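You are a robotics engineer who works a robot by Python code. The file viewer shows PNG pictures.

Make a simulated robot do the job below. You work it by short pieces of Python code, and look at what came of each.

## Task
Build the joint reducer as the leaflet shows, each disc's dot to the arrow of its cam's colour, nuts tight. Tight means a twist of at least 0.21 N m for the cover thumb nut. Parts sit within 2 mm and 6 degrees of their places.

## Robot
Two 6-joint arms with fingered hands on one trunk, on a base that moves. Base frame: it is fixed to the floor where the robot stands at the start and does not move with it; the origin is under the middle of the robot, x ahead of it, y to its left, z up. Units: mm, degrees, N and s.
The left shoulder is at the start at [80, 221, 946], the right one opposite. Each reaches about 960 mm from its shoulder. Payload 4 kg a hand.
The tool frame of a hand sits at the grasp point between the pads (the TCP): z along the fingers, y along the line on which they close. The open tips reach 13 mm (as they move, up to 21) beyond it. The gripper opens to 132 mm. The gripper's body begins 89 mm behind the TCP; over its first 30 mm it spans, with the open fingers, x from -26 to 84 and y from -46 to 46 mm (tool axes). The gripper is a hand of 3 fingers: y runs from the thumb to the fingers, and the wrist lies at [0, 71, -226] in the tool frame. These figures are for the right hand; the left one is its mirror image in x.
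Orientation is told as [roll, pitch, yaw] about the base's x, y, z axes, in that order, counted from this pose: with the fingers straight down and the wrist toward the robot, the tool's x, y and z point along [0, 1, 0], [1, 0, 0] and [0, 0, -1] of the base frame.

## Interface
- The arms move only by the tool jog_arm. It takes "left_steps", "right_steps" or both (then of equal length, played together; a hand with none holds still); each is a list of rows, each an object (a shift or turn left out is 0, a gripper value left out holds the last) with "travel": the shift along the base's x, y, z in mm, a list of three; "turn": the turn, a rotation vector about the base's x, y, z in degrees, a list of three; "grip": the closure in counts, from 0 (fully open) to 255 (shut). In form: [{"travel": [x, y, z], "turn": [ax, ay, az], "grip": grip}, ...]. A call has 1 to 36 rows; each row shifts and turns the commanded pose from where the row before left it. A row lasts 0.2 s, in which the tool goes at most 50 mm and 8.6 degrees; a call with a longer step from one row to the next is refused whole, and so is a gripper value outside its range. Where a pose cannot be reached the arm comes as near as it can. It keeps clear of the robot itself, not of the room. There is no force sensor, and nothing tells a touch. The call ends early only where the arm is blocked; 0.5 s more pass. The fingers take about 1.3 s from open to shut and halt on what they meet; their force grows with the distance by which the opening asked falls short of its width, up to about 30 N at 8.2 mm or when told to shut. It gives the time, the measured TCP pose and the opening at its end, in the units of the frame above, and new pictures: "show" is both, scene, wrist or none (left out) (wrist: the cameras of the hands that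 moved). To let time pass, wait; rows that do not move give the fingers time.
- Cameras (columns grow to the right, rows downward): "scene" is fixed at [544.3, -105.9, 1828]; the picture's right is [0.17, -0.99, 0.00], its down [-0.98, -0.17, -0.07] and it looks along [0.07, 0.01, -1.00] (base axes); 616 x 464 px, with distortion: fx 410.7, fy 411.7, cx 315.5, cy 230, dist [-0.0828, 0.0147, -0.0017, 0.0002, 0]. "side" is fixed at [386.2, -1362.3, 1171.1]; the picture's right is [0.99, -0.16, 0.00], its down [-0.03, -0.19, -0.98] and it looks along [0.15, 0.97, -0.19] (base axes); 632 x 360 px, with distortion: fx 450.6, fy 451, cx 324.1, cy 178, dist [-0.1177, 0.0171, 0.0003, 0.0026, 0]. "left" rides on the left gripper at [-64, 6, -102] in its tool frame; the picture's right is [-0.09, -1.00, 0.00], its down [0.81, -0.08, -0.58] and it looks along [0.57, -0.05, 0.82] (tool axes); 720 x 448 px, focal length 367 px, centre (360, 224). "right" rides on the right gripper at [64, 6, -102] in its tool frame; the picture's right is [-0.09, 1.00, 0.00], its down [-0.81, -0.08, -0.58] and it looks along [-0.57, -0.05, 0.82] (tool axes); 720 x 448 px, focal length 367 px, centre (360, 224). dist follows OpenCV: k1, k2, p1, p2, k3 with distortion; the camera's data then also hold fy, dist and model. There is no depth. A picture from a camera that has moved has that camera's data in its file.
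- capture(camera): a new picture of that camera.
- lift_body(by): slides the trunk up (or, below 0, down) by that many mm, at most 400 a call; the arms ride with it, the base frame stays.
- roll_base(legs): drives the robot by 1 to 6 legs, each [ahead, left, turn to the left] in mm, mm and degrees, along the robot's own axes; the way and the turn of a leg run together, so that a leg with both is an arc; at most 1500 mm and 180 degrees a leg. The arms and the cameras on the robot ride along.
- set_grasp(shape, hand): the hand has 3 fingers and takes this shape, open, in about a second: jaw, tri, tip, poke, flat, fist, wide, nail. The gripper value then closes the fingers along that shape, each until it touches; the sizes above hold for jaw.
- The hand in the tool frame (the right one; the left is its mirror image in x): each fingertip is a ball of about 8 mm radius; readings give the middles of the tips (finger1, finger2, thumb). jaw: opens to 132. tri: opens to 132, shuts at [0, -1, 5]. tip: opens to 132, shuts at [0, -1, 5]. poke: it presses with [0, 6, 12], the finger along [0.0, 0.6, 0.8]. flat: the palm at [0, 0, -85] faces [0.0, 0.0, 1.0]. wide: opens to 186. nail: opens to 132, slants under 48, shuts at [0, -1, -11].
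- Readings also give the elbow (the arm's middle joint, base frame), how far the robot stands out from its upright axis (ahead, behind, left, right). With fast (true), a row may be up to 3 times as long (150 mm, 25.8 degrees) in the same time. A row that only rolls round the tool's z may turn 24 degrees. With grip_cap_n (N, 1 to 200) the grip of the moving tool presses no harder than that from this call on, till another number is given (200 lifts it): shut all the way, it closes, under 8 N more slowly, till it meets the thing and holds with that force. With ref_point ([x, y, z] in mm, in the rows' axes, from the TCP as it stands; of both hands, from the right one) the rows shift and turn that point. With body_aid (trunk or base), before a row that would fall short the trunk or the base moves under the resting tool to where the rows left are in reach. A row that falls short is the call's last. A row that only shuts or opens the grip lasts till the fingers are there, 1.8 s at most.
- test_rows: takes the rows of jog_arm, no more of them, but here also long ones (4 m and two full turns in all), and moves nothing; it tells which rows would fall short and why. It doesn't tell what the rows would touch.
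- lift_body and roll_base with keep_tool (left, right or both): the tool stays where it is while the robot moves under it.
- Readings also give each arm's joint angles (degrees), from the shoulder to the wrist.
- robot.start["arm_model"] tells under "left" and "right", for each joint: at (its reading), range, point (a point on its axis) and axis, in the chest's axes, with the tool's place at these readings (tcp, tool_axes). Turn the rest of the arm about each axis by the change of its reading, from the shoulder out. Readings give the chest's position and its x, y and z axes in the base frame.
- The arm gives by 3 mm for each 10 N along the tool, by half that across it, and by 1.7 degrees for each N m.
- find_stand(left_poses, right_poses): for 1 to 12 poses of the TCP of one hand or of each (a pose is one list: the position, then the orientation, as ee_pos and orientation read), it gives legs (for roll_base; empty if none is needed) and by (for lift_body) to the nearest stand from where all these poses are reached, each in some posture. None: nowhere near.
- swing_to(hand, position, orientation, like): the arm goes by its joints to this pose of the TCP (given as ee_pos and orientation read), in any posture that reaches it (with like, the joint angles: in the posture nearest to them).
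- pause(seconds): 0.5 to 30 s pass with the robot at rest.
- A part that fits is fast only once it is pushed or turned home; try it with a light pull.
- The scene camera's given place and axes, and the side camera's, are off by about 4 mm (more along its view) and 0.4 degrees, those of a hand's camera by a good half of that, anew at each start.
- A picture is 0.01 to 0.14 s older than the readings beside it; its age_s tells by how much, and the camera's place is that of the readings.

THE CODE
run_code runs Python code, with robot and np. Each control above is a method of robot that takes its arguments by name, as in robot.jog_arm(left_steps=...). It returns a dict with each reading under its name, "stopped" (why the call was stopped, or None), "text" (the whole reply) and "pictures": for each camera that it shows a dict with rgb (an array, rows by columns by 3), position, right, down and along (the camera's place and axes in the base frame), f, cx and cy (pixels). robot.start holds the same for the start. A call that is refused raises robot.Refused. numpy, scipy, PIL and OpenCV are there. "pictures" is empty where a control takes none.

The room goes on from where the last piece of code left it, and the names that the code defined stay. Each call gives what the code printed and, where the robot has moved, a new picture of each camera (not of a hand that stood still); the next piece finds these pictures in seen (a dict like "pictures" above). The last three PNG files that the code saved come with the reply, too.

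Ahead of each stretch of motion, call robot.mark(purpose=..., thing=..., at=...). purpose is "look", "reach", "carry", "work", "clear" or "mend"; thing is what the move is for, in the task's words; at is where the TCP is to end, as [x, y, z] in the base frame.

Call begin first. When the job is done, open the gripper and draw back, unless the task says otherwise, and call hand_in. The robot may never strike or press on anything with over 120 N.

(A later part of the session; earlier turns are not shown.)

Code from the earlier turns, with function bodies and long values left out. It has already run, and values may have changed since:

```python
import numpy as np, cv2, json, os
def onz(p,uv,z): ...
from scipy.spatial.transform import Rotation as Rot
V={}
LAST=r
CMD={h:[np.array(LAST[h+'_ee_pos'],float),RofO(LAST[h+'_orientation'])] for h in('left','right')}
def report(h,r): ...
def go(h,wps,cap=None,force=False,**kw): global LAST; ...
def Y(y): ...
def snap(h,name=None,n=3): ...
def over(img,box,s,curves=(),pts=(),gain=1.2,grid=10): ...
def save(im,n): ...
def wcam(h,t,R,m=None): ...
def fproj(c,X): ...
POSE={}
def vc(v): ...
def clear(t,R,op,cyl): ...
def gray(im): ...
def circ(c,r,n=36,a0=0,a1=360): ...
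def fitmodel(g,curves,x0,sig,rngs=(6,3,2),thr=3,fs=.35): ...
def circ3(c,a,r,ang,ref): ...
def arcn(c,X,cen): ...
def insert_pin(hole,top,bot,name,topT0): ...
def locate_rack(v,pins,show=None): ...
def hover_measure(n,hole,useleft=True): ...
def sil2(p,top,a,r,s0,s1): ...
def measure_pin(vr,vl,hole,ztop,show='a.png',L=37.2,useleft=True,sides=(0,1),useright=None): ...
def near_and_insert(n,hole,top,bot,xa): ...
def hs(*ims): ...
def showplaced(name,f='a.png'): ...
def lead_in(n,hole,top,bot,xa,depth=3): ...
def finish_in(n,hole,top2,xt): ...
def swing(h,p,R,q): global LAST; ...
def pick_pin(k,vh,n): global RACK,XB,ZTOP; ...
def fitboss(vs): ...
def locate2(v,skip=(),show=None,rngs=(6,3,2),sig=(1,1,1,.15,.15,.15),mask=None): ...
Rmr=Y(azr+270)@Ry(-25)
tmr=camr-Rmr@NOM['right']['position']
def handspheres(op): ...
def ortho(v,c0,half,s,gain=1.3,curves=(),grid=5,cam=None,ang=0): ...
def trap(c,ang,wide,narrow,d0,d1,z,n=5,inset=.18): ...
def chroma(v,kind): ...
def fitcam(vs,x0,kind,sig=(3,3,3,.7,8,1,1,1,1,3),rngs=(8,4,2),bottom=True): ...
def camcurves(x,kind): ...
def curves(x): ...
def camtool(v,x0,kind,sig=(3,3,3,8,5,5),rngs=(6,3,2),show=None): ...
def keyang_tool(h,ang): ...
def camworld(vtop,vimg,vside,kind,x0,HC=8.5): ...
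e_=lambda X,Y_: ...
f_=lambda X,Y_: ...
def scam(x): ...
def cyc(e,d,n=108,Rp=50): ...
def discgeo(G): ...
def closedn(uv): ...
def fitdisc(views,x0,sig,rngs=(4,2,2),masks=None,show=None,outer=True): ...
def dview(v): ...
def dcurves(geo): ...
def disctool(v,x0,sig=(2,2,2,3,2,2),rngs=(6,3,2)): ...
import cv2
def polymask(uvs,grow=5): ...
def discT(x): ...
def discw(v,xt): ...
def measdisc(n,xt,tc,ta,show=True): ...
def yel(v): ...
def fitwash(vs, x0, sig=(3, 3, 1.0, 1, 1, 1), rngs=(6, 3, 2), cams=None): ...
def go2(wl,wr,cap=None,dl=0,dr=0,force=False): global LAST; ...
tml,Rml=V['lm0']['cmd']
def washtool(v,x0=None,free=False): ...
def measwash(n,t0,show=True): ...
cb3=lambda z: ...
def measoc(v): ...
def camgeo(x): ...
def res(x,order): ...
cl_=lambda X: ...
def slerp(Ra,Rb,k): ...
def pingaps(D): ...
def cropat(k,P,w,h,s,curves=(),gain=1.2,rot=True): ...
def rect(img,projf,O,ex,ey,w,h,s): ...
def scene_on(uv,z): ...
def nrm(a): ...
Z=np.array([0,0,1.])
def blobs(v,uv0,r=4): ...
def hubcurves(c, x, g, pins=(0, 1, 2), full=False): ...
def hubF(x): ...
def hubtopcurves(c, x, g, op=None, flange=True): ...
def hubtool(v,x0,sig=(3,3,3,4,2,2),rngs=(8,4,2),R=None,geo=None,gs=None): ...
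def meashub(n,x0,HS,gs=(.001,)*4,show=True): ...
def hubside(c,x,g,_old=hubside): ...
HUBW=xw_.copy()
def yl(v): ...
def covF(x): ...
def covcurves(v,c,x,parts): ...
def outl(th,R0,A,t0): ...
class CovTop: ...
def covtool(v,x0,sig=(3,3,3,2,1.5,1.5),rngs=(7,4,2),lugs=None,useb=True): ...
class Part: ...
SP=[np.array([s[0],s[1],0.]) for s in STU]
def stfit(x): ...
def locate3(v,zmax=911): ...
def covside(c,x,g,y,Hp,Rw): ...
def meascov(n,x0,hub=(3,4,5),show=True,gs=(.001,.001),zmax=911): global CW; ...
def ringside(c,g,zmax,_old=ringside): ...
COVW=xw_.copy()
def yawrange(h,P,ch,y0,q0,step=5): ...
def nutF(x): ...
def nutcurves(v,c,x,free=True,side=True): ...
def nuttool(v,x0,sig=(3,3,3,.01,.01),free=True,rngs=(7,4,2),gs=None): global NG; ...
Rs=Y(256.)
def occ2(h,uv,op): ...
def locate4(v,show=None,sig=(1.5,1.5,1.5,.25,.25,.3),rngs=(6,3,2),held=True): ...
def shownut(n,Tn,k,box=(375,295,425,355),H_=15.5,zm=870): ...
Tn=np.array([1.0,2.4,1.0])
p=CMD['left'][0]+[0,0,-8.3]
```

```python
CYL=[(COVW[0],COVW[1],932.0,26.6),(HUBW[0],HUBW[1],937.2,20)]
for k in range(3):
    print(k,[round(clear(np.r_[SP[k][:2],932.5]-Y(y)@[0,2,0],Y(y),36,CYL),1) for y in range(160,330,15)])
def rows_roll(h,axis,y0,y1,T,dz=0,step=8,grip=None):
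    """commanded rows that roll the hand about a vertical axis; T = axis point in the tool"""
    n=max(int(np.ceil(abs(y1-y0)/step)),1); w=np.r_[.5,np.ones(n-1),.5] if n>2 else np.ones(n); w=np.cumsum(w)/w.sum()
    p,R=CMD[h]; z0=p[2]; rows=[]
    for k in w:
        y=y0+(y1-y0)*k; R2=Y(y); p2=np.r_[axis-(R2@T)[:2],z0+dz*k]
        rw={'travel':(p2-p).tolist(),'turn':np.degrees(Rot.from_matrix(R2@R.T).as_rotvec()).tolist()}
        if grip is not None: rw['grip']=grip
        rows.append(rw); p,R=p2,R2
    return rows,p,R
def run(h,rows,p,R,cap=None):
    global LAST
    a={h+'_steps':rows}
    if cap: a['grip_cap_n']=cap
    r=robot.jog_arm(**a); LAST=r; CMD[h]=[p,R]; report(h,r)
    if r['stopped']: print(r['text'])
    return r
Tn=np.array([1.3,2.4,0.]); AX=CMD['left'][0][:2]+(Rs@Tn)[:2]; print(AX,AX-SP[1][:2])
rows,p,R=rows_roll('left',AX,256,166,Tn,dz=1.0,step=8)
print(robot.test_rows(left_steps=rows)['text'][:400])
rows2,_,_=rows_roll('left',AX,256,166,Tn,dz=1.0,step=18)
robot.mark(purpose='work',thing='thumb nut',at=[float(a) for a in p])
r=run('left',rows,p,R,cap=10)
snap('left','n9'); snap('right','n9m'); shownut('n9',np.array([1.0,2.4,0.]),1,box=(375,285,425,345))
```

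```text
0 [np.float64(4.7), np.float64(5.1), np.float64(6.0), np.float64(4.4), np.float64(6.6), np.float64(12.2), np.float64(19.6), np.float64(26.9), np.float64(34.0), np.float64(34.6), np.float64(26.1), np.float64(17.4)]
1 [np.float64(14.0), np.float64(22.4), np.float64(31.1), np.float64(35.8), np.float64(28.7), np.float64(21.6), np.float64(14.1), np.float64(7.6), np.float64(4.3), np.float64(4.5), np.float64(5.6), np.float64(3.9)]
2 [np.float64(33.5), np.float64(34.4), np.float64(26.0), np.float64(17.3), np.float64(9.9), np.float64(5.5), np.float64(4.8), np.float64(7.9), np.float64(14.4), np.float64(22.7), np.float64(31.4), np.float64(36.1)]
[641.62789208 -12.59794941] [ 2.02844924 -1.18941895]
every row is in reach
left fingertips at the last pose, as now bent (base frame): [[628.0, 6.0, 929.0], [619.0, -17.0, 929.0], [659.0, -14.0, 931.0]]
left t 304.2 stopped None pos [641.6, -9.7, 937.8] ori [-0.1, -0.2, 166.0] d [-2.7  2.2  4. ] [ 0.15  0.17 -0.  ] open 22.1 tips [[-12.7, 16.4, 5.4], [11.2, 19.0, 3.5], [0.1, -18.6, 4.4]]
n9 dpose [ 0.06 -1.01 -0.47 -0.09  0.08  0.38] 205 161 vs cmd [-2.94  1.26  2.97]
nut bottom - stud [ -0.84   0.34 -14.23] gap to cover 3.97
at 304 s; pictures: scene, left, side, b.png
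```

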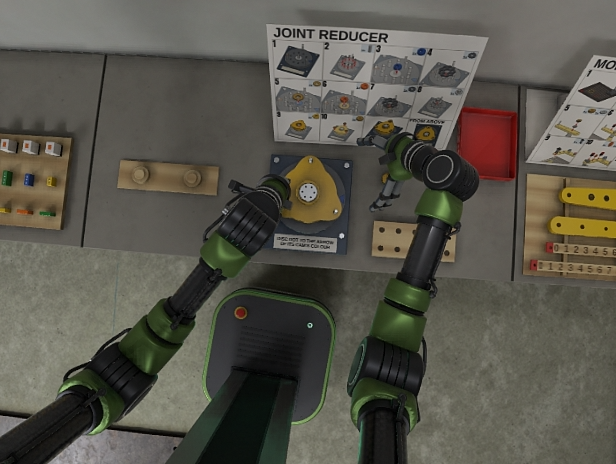

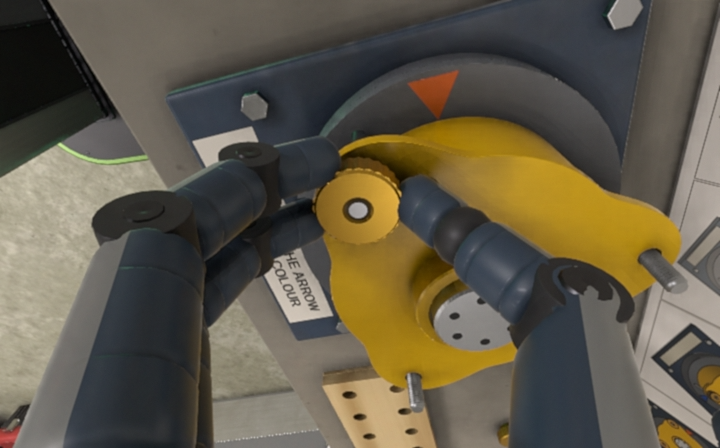

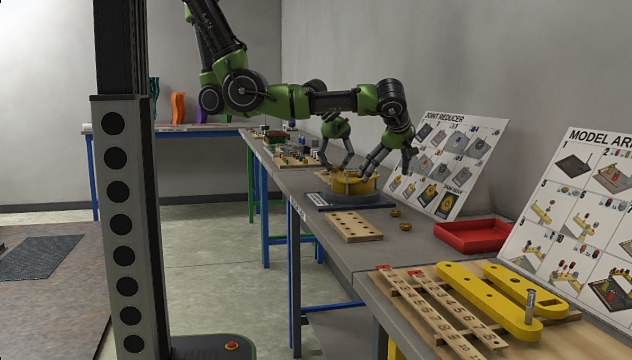

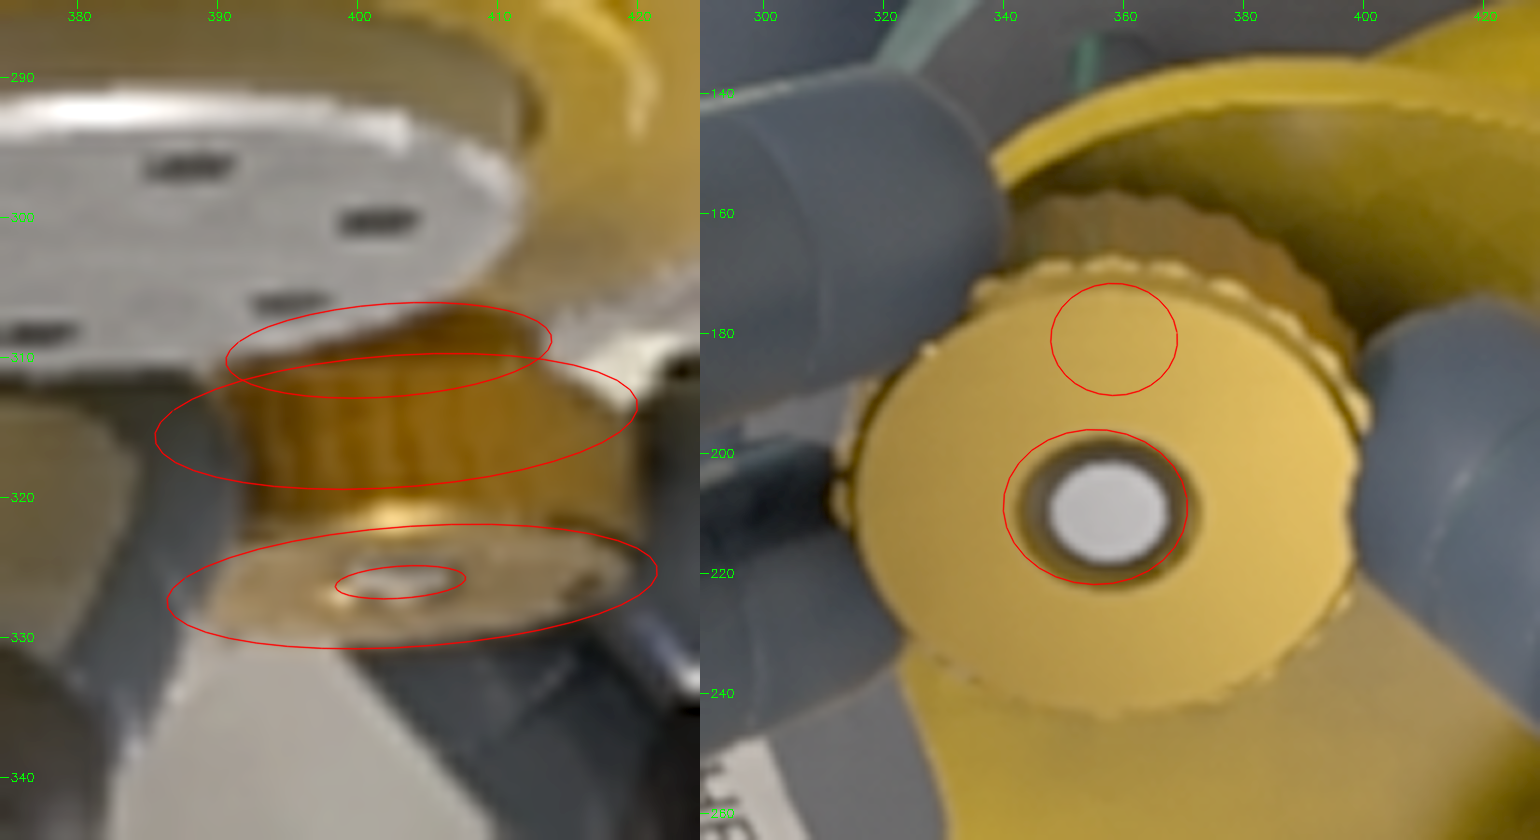

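```python
def nutstud(v,x0=None,show=False):
    """nut top and stud tip in a level frame on the TCP; returns the stud's height over the nut's top"""
    h=V[v]['hand']; R=V[v]['cmd'][1]; c=wcam(h,np.zeros(3),R); g=gray(V[v]['rgb']); y=yel(v)
    # start from the grey blob of the stud's tip
    a=V[v]['rgb'].astype(float); sub=a[175:240,325:390]; m=((np.abs(sub[...,0]-sub[...,2])<28)&(sub.mean(2)>0.55*np.percentile(sub.mean(2),90))).astype(np.uint8)
    n_,lab,st,cen=cv2.connectedComponentsWithStats(m); ks=[k for k in range(1,n_) if 120<st[k,4]<520]; k=min(ks,key=lambda k:np.hypot(*(cen[k]-[32,32]))); uv0=cen[k]+[325,175]
    return uv0,c,g,y
def studrel(v,zt=0.5,h0=0.):
    uv0,c,g,y=nutstud(v); P=onz(c,uv0[None],-zt+h0)[0]
    def cur(x):
        S=np.array([x[0],x[1],-zt+x[2]]); T=np.array([x[0],x[1],-zt]); d=T-c['position']; out=[]
        uv,n=arcn(c,circ3(S,Z,x[3],np.linspace(0,345,24),d),S); out.append((uv,-1,n,V[v]['rgb'][...,2].astype(float)))
        uv,n=arcn(c,circ3(T-[0,0,1],Z,x[4],np.linspace(-35,35,14),d),T); out.append((uv,-1,n,g))
        uv,n=arcn(c,circ3(T,Z,x[5],np.linspace(-100,100,20),-d),T); out.append((uv,1,n,g))
        return out
    x,info=fitmodel(None,lambda x:[cur(x)[0],cur(x)[2]],[P[0],P[1],h0,3.25,14.45,5.0],[1,1,1.5,.2,.01,.05],(3,2,2)); R=V[v]['cmd'][1]
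    print(v,'stud over nut top',round(x[2],2),'axis in tool',(R.T@[x[0],x[1],0])[:2].round(2),x[3:].round(2),info['n'],info['inl'])
    return x,over(V[v]['rgb'],(300,150,415,260),5,[q[0] for q in cur(x)],gain=1.3,grid=20)
x8,i8=studrel('n8'); x9,i9=studrel('n9')
def stroke(h,axis,yhi,ylo,T,dz,cap,gopen=188,step=15,back=True):
    """open, wind back, close, turn clockwise; axis is the commanded position of the stud"""
    global LAST
    p,R=CMD[h]; y0=np.degrees(np.arctan2(R[1,1],R[0,1]))%360
    if y0<100: y0+=360
    def roll(d,grip):
        n=int(np.ceil(abs(d)/step)); w=np.r_[.5,np.ones(n-1),.5]; w/=w.sum(); return [{'turn':[0,0,float(d*k)],'grip':grip} for k in w]
    pa=np.r_[axis-(R@T)[:2],p[2]+dz]; rows=[]
    if back:
        rows+=[{'grip':gopen},{'travel':(pa-p).tolist(),'grip':gopen}]+roll(yhi-y0,gopen)+[{'grip':255}]
    else: pa=p; yhi=y0
    rows+=roll(ylo-yhi,255)
    R2=Y(ylo); p2=np.r_[pa[:2]+(R@T)[:2]-(R2@T)[:2],pa[2]]
    r=robot.jog_arm(**{h+'_steps':rows},grip_cap_n=cap,ref_point=[float(a) for a in np.r_[(R@T)[:2],0]]); LAST=r; CMD[h]=[p2,R2]; report(h,r)
    if r['stopped']: print(r['text'])
    return r
save(hs(i8,i9),'a.png')
print(robot.test_rows(left_steps=[{'turn':[0,0,15.]}]*6,ref_point=[1.,-2.,0.])['text'][:300])
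```

```text
n8 stud over nut top -0.52 axis in tool [1.35 2.49] [ 3.1  14.45  5.02] 44 43
n9 stud over nut top -0.24 axis in tool [1.69 1.61] [ 3.14 14.45  5.03] 44 44
every row is in reach
left fingertips at the last pose, as now bent (base frame): [[625.0, -25.0, 929.0], [647.0, -34.0, 930.0], [645.0, 6.0, 930.0]]
at 304 s; pictures: scene, side, a.png
```

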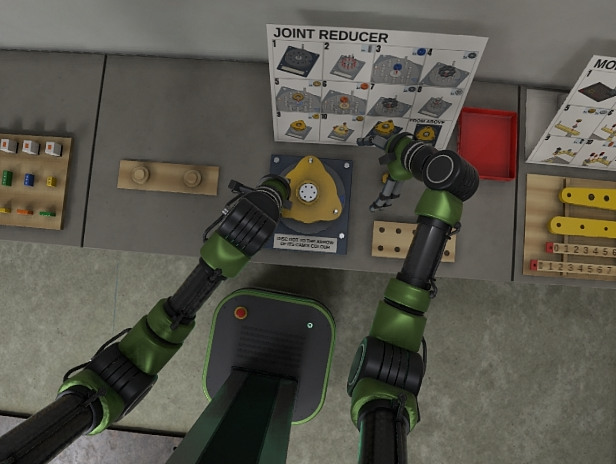

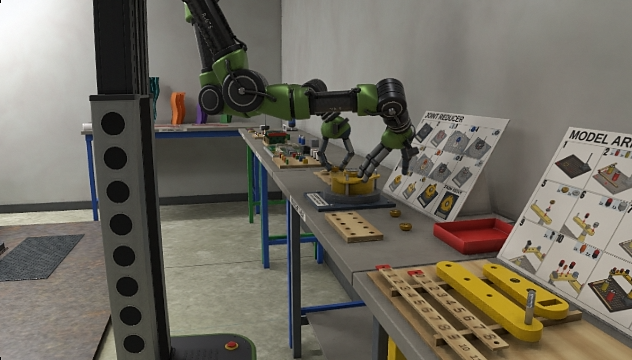

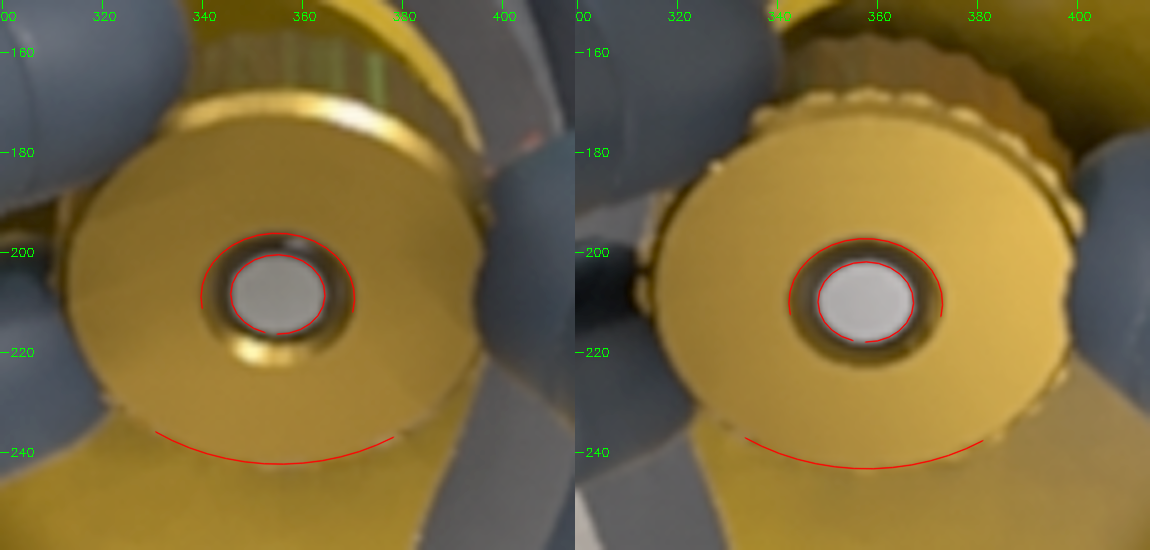

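```python
p,R=CMD['left']; AXc=(AX+(p[:2]+(R@[1.69,1.61,0])[:2]))/2; Tc=np.array([0.6,1.7,0.]); print(AXc)
r=stroke('left',AXc,257,164,Tc,0.0,12)
snap('left','na'); xa,ia=studrel('na',zt=-0.5); save(ia,'a.png')
```

```text
[641.96398413 -12.88271623]
left t 310.2 stopped None pos [642.4, -8.8, 934.0] ori [0.0, 0.1, 163.7] d [-1.4  4.   0.2] [-0.03 -0.1  -0.3 ] open 21.1 tips [[-12.7, 16.4, 5.4], [11.6, 20.3, 5.2], [-0.4, -18.2, 4.0]]
na stud over nut top 0.06 axis in tool [1.77 2.26] [ 3.12 14.45  5.04] 44 44
at 310 s; pictures: scene, side, a.png
```

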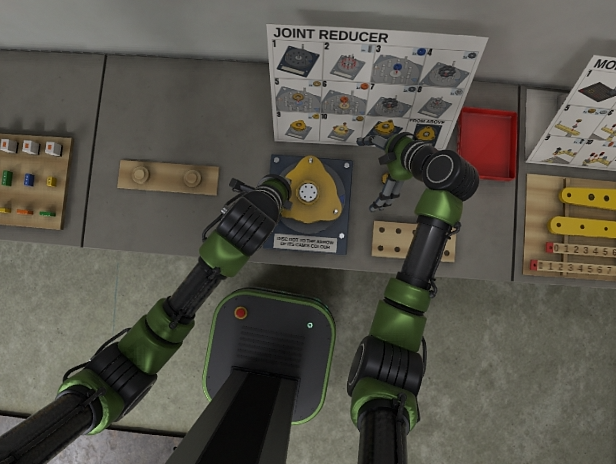

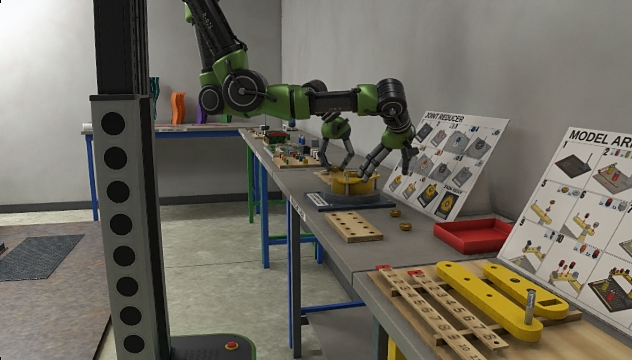

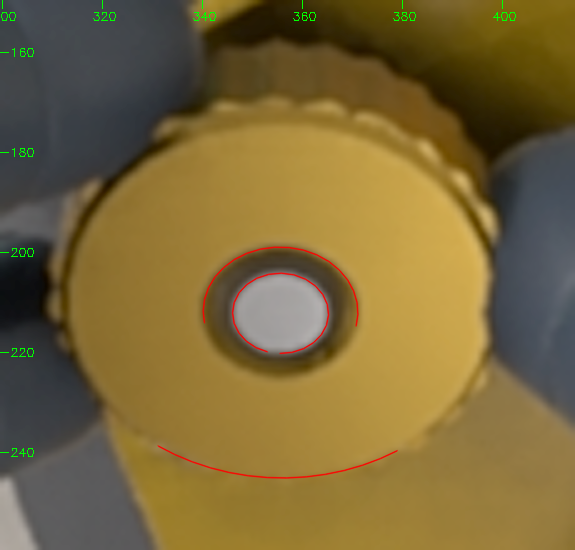

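```python
hist=[-0.52,-0.24,0.06]; ims=[]
for i in range(4):
    r=stroke('left',AXc,257,164,Tc,-0.25,12,step=19)
    snap('left','na'); xa,ia=studrel('na',zt=-0.5,h0=hist[-1]+0.3); hist.append(round(xa[2],2)); ims.append(ia)
    if hist[-1]-hist[-2]<0.17 or r['stopped']: break
print(hist); snap('right','nam'); save(hs(*ims[-2:],over(V['nam']['rgb'],(375,290,430,335),12,gain=1.3,grid=10)),'a.png')
```

```text
left t 315.5 stopped None pos [642.5, -10.7, 933.4] ori [-0.1, 0.1, 163.7] d [-1.3  2.1 -0.1] [ 0.07 -0.12 -0.3 ] open 21.4 tips [[-11.7, 16.9, 5.1], [11.6, 20.3, 5.2], [-0.3, -18.4, 4.7]]
na stud over nut top 0.5 axis in tool [1.15 2.19] [ 3.12 14.45  5.04] 44 44
left t 320.8 stopped None pos [642.3, -11.1, 933.3] ori [-0.1, 0.3, 164.0] d [-1.5  1.7  0. ] [ 0.01 -0.32  0.  ] open 20.7 tips [[-12.3, 16.4, 3.7], [11.8, 19.3, 5.6], [-0.3, -18.4, 4.7]]
na stud over nut top 0.83 axis in tool [0.58 2.13] [ 3.12 14.45  5.03] 44 44
left t 326.2 stopped None pos [642.0, -10.0, 933.6] ori [-0.2, 0.0, 163.8] d [-1.8  2.8  0.6] [ 0.19 -0.06 -0.2 ] open 20.5 tips [[-12.5, 17.4, 6.0], [12.0, 17.9, 6.5], [-0.3, -18.4, 4.7]]
na stud over nut top 1.22 axis in tool [0.9  1.26] [ 3.12 14.45  5.03] 44 44
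left t 331.6 stopped None pos [642.2, -10.1, 933.9] ori [-0.3, 0.1, 163.9] d [-1.6  2.7  1.1] [ 0.26 -0.18 -0.1 ] open 20.3 tips [[-12.5, 17.4, 6.0], [12.0, 17.9, 6.5], [-0.3, -18.4, 4.7]]
na stud over nut top 1.45 axis in tool [0.37 1.51] [ 3.09 14.45  5.02] 44 44
[-0.52, -0.24, 0.06, np.float64(0.5), np.float64(0.83), np.float64(1.22), np.float64(1.45)]
at 332 s; pictures: scene, side, a.png
```

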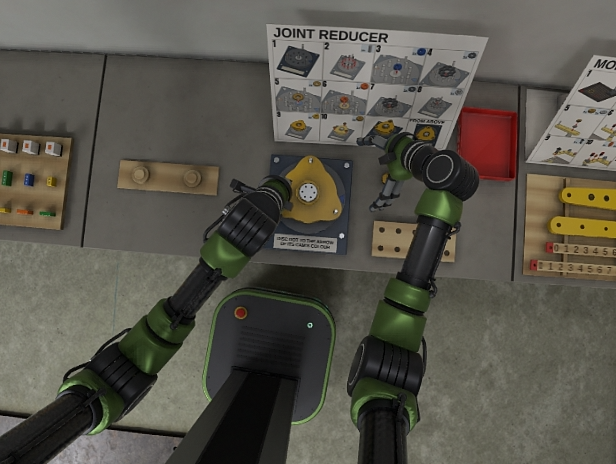

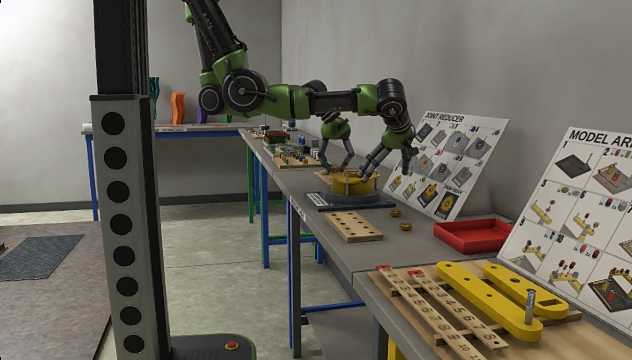

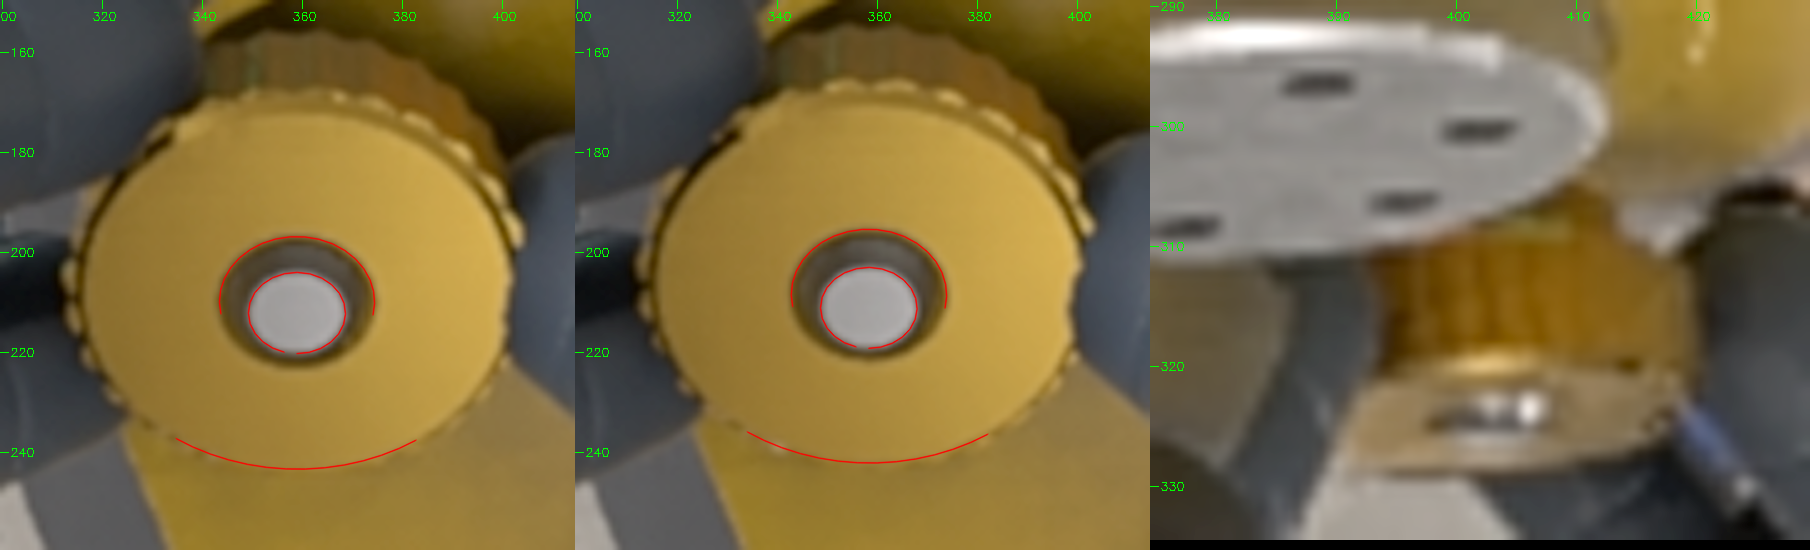

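```python
ims=[]
for i in range(4):
    r=stroke('left',AXc,257,164,Tc,-0.2,12,step=19)
    snap('left','na'); xa,ia=studrel('na',zt=-0.3,h0=hist[-1]+0.2); hist.append(round(float(xa[2]),2)); ims.append(ia)
    if hist[-1]-hist[-2]<0.17 or r['stopped']: break
print(hist); snap('right','nam'); save(hs(*ims[-2:],over(V['nam']['rgb'],(375,290,430,335),12,gain=1.3,grid=10)),'a.png')
```

```text
left t 337.3 stopped None pos [642.2, -9.8, 933.7] ori [-0.2, 0.1, 164.0] d [-1.6  3.   1.1] [ 0.16 -0.15  0.  ] open 21.3 tips [[-12.1, 16.3, 5.5], [12.0, 18.8, 4.7], [-0.3, -18.4, 4.7]]
na stud over nut top 1.79 axis in tool [0.71 1.5 ] [ 3.09 14.45  5.02] 44 44
left t 342.5 stopped None pos [641.3, -10.6, 932.6] ori [-0.1, 0.0, 164.0] d [-2.5  2.2  0.2] [ 0.1  -0.03 -0.  ] open 21.4 tips [[-12.6, 17.4, 5.2], [12.0, 18.8, 4.7], [-0.1, -18.6, 2.7]]
na stud over nut top 2.04 axis in tool [0.98 1.79] [ 3.09 14.45  5.03] 44 44
left t 348.0 stopped None pos [640.8, -10.8, 932.3] ori [-0.4, 0.1, 163.9] d [-3.   2.   0.1] [ 0.36 -0.21 -0.1 ] open 21.3 tips [[-12.6, 17.4, 5.2], [12.5, 17.6, 5.2], [0.2, -19.1, 4.0]]
na stud over nut top 2.35 axis in tool [0.67 1.4 ] [ 3.07 14.45  5.03] 44 44
left t 353.7 stopped None pos [641.0, -10.8, 932.6] ori [-0.3, 0.2, 164.0] d [-2.8  2.   0.6] [ 0.23 -0.27  0.  ] open 19.6 tips [[-12.6, 17.4, 5.2], [12.5, 17.6, 5.2], [0.2, -19.1, 4.0]]
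na stud over nut top 2.6 axis in tool [0.39 1.8 ] [ 3.03 14.45  5.02] 44 44
[-0.52, -0.24, 0.06, np.float64(0.5), np.float64(0.83), np.float64(1.22), np.float64(1.45), 1.79, 2.04, 2.35, 2.6]
at 354 s; pictures: scene, side, a.png
```

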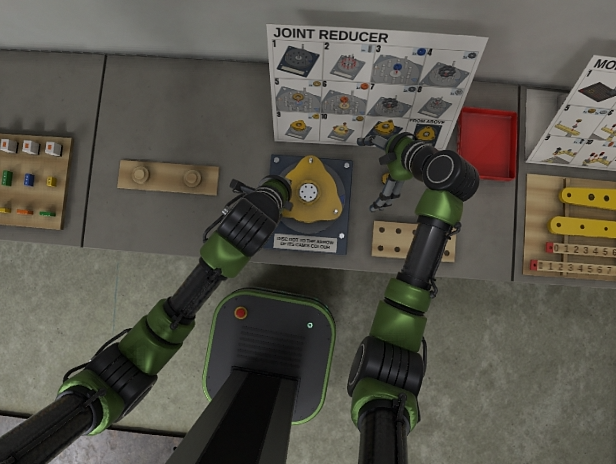

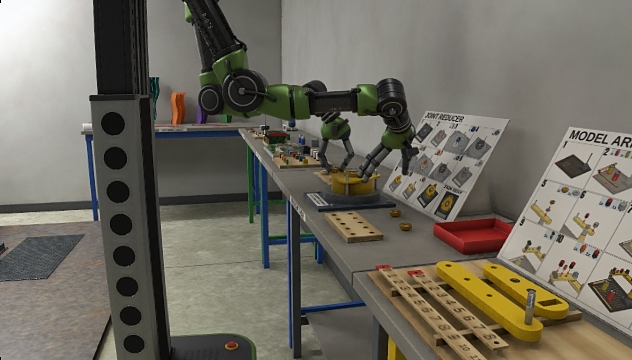

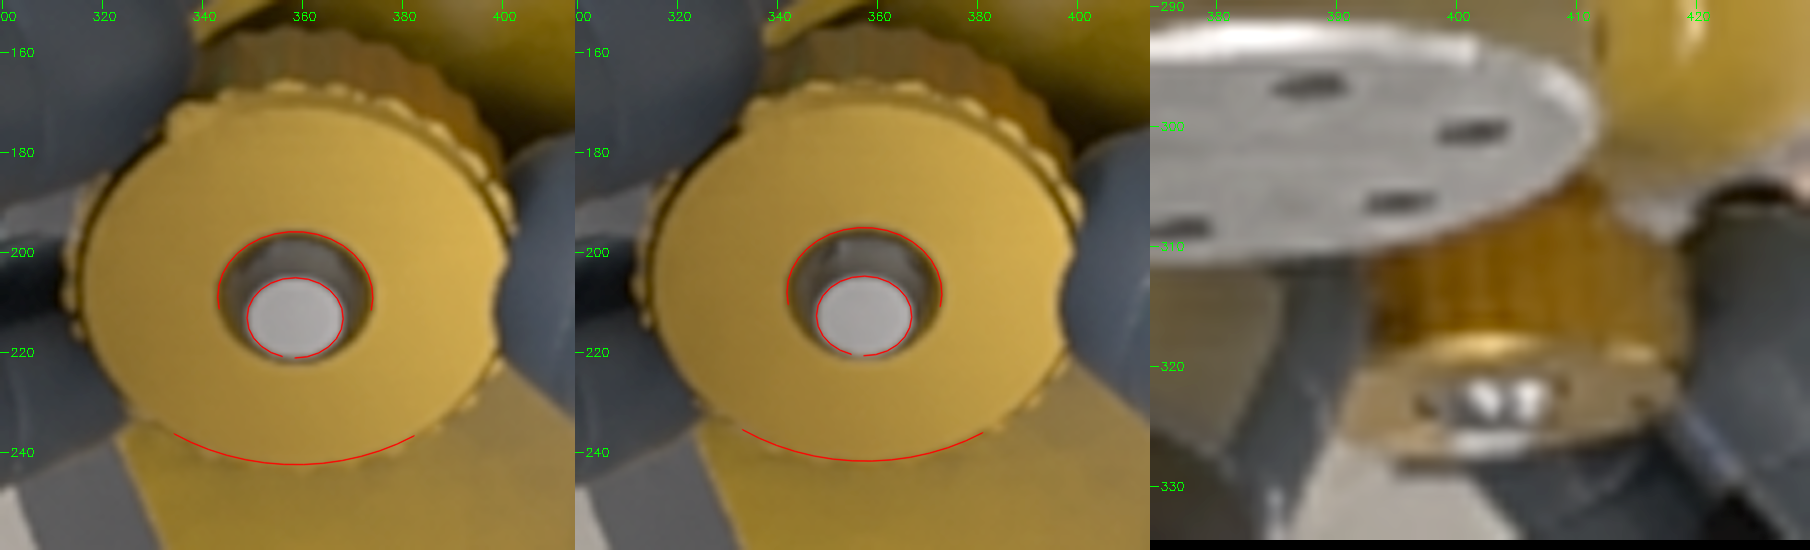

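```python
ims=[]
for i in range(3):
    r=stroke('left',AXc,257,164,Tc,0,12,step=19)
    snap('left','na'); xa,ia=studrel('na',zt=0.3,h0=hist[-1]+0.15); hist.append(round(float(xa[2]),2)); ims.append(ia)
    if hist[-1]-hist[-2]<0.17 or r['stopped']: break
print(hist); snap('right','nam'); save(hs(*ims[-2:],over(V['nam']['rgb'],(375,290,430,335),12,gain=1.3,grid=10)),'a.png')
```

```text
left t 358.8 stopped None pos [642.0, -11.6, 932.8] ori [0.0, -0.1, 164.0] d [-1.8  1.2  0.8] [ 0.03  0.1  -0.  ] open 20.5 tips [[-12.6, 17.4, 5.2], [12.5, 17.6, 5.2], [0.2, -19.1, 4.0]]
na stud over nut top 2.95 axis in tool [0.26 1.71] [ 3.03 14.45  5.02] 44 44
left t 364.1 stopped None pos [646.1, 8.5, 931.4] ori [-1.8, 0.1, 165.2] d [ 2.3 21.3 -0.6] [ 1.71 -0.57  1.2 ] open 18.3 tips [[-12.1, 3.9, 2.0], [12.2, 20.3, 4.7], [0.1, -15.7, 2.4]]
Traceback (most recent call last):
  File "code193", line 4, in <module>
    snap('left','na'); xa,ia=studrel('na',zt=0.3,h0=hist[-1]+0.15); hist.append(round(float(xa[2]),2)); ims.append(ia)
                             ~~~~~~~^^^^^^^^^^^^^^^^^^^^^^^^^^^^^^
  File "code189", line 9, in studrel
    uv0,c,g,y=nutstud(v); P=onz(c,uv0[None],-zt+h0)[0]
              ~~~~~~~^^^
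  File "code189", line 6, in nutstud
    n_,lab,st,cen=cv2.connectedComponentsWithStats(m); ks=[k for k in range(1,n_) if 120<st[k,4]<520]; k=min(ks,key=lambda k:np.hypot(*(cen[k]-[32,32]))); uv0=cen[k]+[325,175]
                                                                                                         ~~~^^^^^^^^^^^^^^^^^^^^^^^^^^^^^^^^^^^^^^^^^^^^^
ValueError: min() iterable argument is empty
at 366 s; pictures: scene, right, left, side
```

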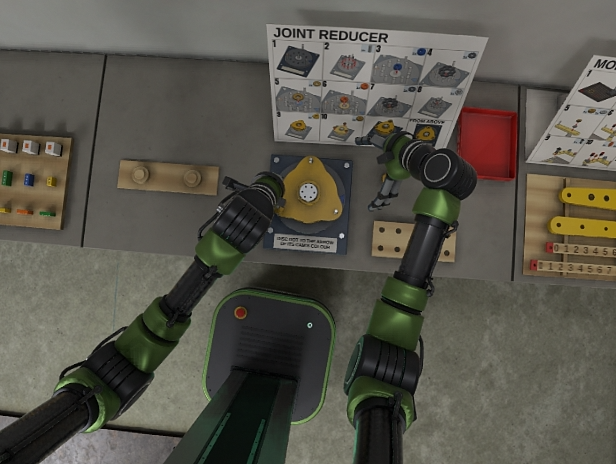

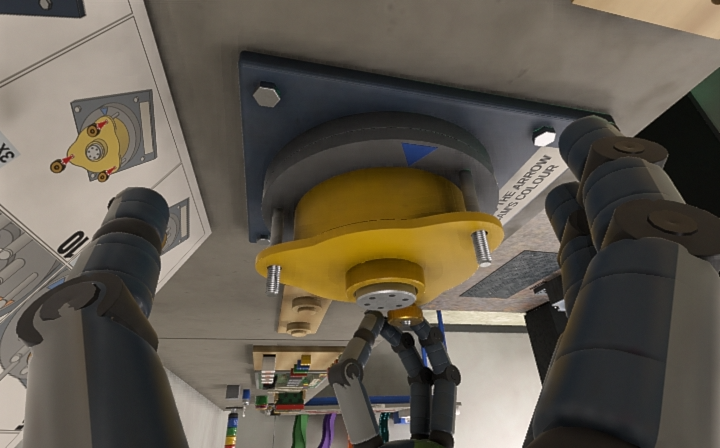

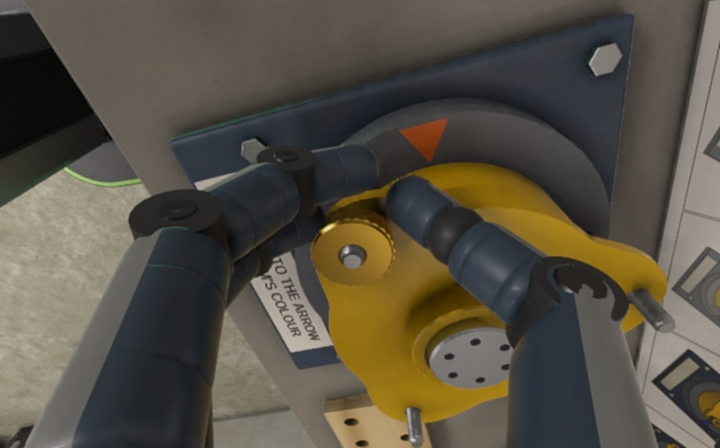

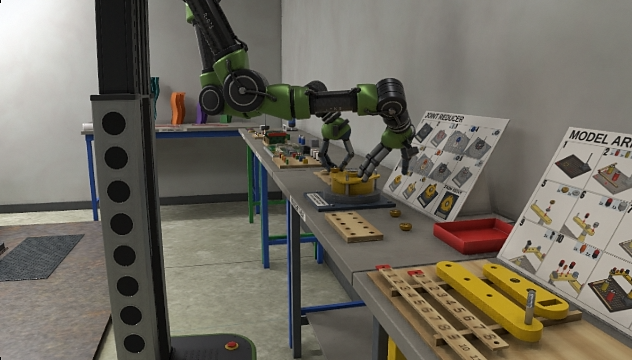

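```python
print(LAST['text']); c_=robot.capture(camera='left'); print(c_['text']); print(CMD['left'])
print(V['nam']['rd']['chest position'] if 'chest position' in V['nam']['rd'] else V['nam']['rd'].keys())
```

```text
time_s: 364.1
left_ee_pos: [646.1, 8.5, 931.4]
left_orientation: [-1.8, 0.1, 165.2]
left_opening: 18.3
left_shape: jaw
left_fingertips: [[-12.1, 3.9, 2.0], [12.2, 20.3, 4.7], [0.1, -15.7, 2.4]]
left_joint angles: [-30.3, 4.2, 0.0, 95.5, -13.2, -61.4, -162.9]
left_elbow: [273.2, 187.2, 1138.7]
right_ee_pos: [743.5, -194.2, 945.3]
right_orientation: [-25.0, -0.1, -156.5]
right_opening: 130.0
right_shape: jaw
right_fingertips: [[11.9, 73.4, 4.6], [-11.6, 74.1, 4.4], [-0.4, -74.6, 4.2]]
right_joint angles: [10.5, 19.3, 0.0, 74.4, 41.6, -72.1, 149.7]
right_elbow: [374.0, -249.5, 1167.0]
left joints allow a turn about the tool's z of: [0.0, -100.0]
trunk travel left (down, up): [-762.0, 78.0]
robot x, y, heading: [142.0, 3.9, -0.3]
stands out: [687.0, 290.0, 326.0, 373.0]
chest position: [144.2, 6.4, 1509.5]
chest axes: [[1.0, -0.0017, -0.0043], [0.0017, 1.0, -0.0044], [0.0043, 0.0044, 1.0]]
taken
[array([643.76351142, -12.77454272, 931.99980413]), array([[-0.27563736, -0.9612617 ,  0.        ],
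       [-0.9612617 ,  0.27563736,  0.        ],
       [ 0.        ,  0.        , -1.        ]])]
[142.4, -2.1, 1510.5]
at 368 s; pictures: none, as the robot has not moved
```

```python
p,R=CMD['left']; q=p+[2.5,14,0]
robot.mark(purpose='mend',thing='thumb nut',at=[float(a) for a in q])
r=go('left',[(q,R,None,5),(q,R,160)],ease=False)
print(r['chest position'],r['robot x, y, heading'])
snap('left','nb'); snap('right','nbm'); locate4('nb',held=False); print(POSE['nb'][0]); save(V['nb']['rgb'],'a.png')
```

```text
left t 369.7 stopped None pos [643.9, 4.1, 933.0] ori [-0.1, 0.1, 164.0] d [-2.4  2.9  1. ] [ 0.07 -0.12  0.  ] open 48.9 tips [[-11.6, 31.7, 4.9], [12.4, 32.6, 4.8], [-0.4, -34.3, 4.1]]
[141.2, -1.2, 1508.8] [141.8, 3.5, -0.4]
nb dpose [-0.01 -1.62  0.99  0.36  0.25  0.21] 257 184 vs cmd [-2.16  1.38  2.1 ]
[644.10768471   2.6035898  934.09581597]
at 370 s; pictures: scene, right, left, side, a.png
```

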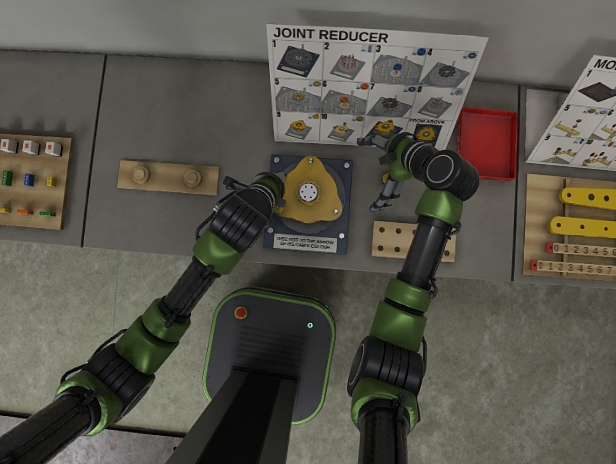

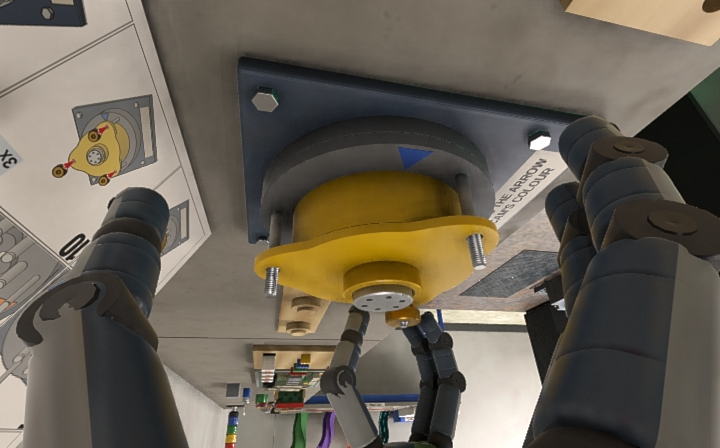

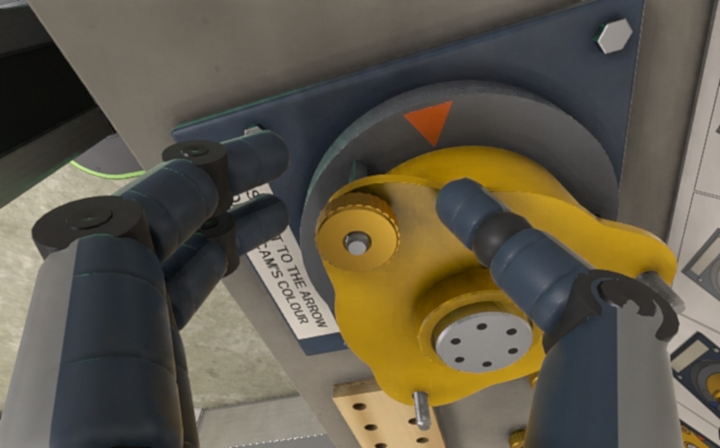

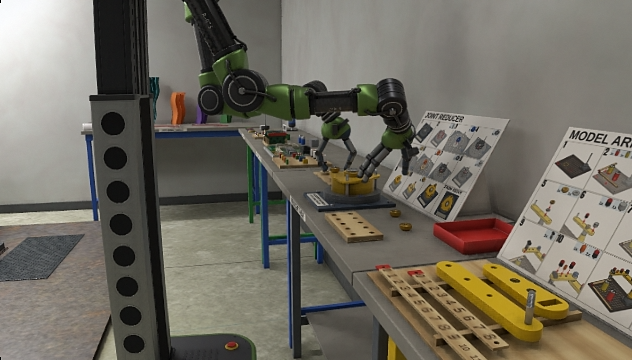

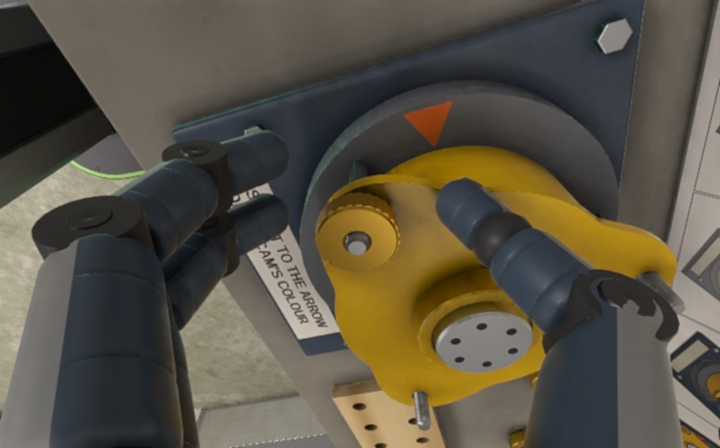

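```python
def nutstud(v,uvp=None):
    h=V[v]['hand']; R=V[v]['cmd'][1]; c=wcam(h,np.zeros(3),R); g=gray(V[v]['rgb']); y=yel(v)
    u0,v0=(325,170) if uvp is None else (int(uvp[0])-32,int(uvp[1])-32)
    a=V[v]['rgb'].astype(float); sub=a[v0:v0+75,u0:u0+65]; gm=np.abs(sub[...,0]-sub[...,2])<28; br=sub.mean(2)
    m=(gm&(br>0.72*np.percentile(br[gm],97))).astype(np.uint8); m=cv2.morphologyEx(m,cv2.MORPH_OPEN,np.ones((5,5),np.uint8))
    n_,lab,st,cen=cv2.connectedComponentsWithStats(m); ks=[k for k in range(1,n_) if 90<st[k,4]<520]; k=min(ks,key=lambda k:np.hypot(*(cen[k]-[32,37])))
    return cen[k]+[u0,v0],c,g,y
_ns=nutstud
nutstud=lambda v:_ns(v,(357,244))
xb,ib=studrel('nb',zt=POSE['nb'][0][2]-932.5,h0=3.0); nutstud=_ns
locate3('nbm',870); cR=vc('nbm')
save(hs(over(V['nb']['rgb'],(305,180,410,285),6,gain=1.3,grid=20),over(V['nbm']['rgb'],(375,290,430,335),14,[fproj(cR,circ(np.r_[SP[1][:2],z],r_,40,0,359)) for z,r_ in((931.5,14.8),(917.3,10),(935.5,3.2))],gain=1.3,grid=10)),'a.png')
t,R=POSE['nb']; print('stud axis in world by left cam',(t[:2]+(R@V['nb']['cmd'][1].T@[xb[0],xb[1],0])[:2]-SP[1][:2]).round(2))
```

```text
nb stud over nut top 3.35 axis in tool [15.55  0.7 ] [ 3.08 14.45  5.04] 44 44
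stud axis in world by left cam [-0.4  -0.76]
at 370 s; pictures: a.png
```

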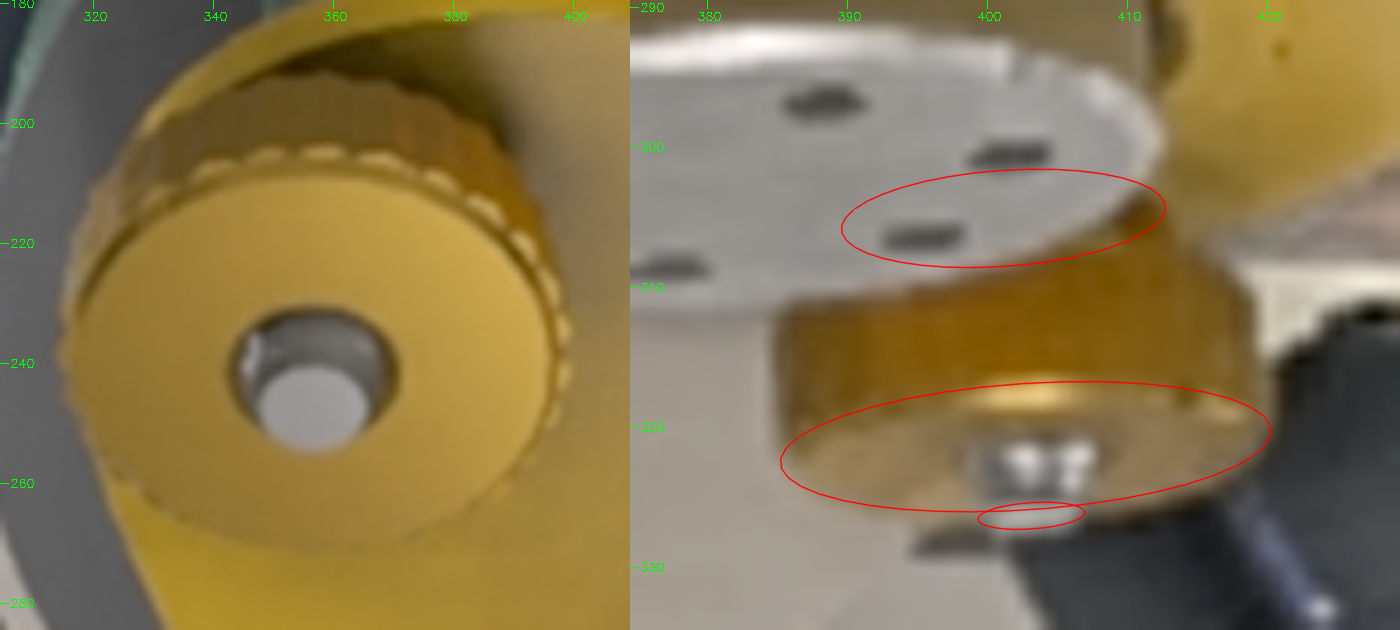

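```python
import inspect
from PIL import Image
a=robot.capture(camera='scene'); b=robot.capture(camera='side'); c=robot.capture(camera='right')
Image.fromarray(a['pictures']['scene']['rgb']).resize((1232,928),Image.LANCZOS).save('a.png')
Image.fromarray(b['pictures']['side']['rgb']).resize((1264,720),Image.LANCZOS).save('b.png')
Image.fromarray(c['pictures']['right']['rgb']).save('c.png')
print(a['text'][:2500])
print(tml,Rml,tmr,Rmr,CYL)
```

```text
taken
[607.06040784  80.15216766 940.77401054] [[ 0.39373198 -0.88294759  0.25569254]
 [-0.74050216 -0.46947156 -0.48088772]
 [ 0.54463904  0.         -0.83867057]] [ 741.71951305 -197.39596261  946.51428268] [[ 0.35703262 -0.91913534 -0.16648705]
 [-0.83301952 -0.39394191  0.38844338]
 [-0.42261826  0.         -0.90630779]] [(np.float64(682.1409056862035), np.float64(-71.42470034823971), 932.0, 26.6), (np.float64(682.2109312626905), np.float64(-72.40934375372653), 937.2, 20)]
at 370 s; pictures: a.png, b.png, c.png
```

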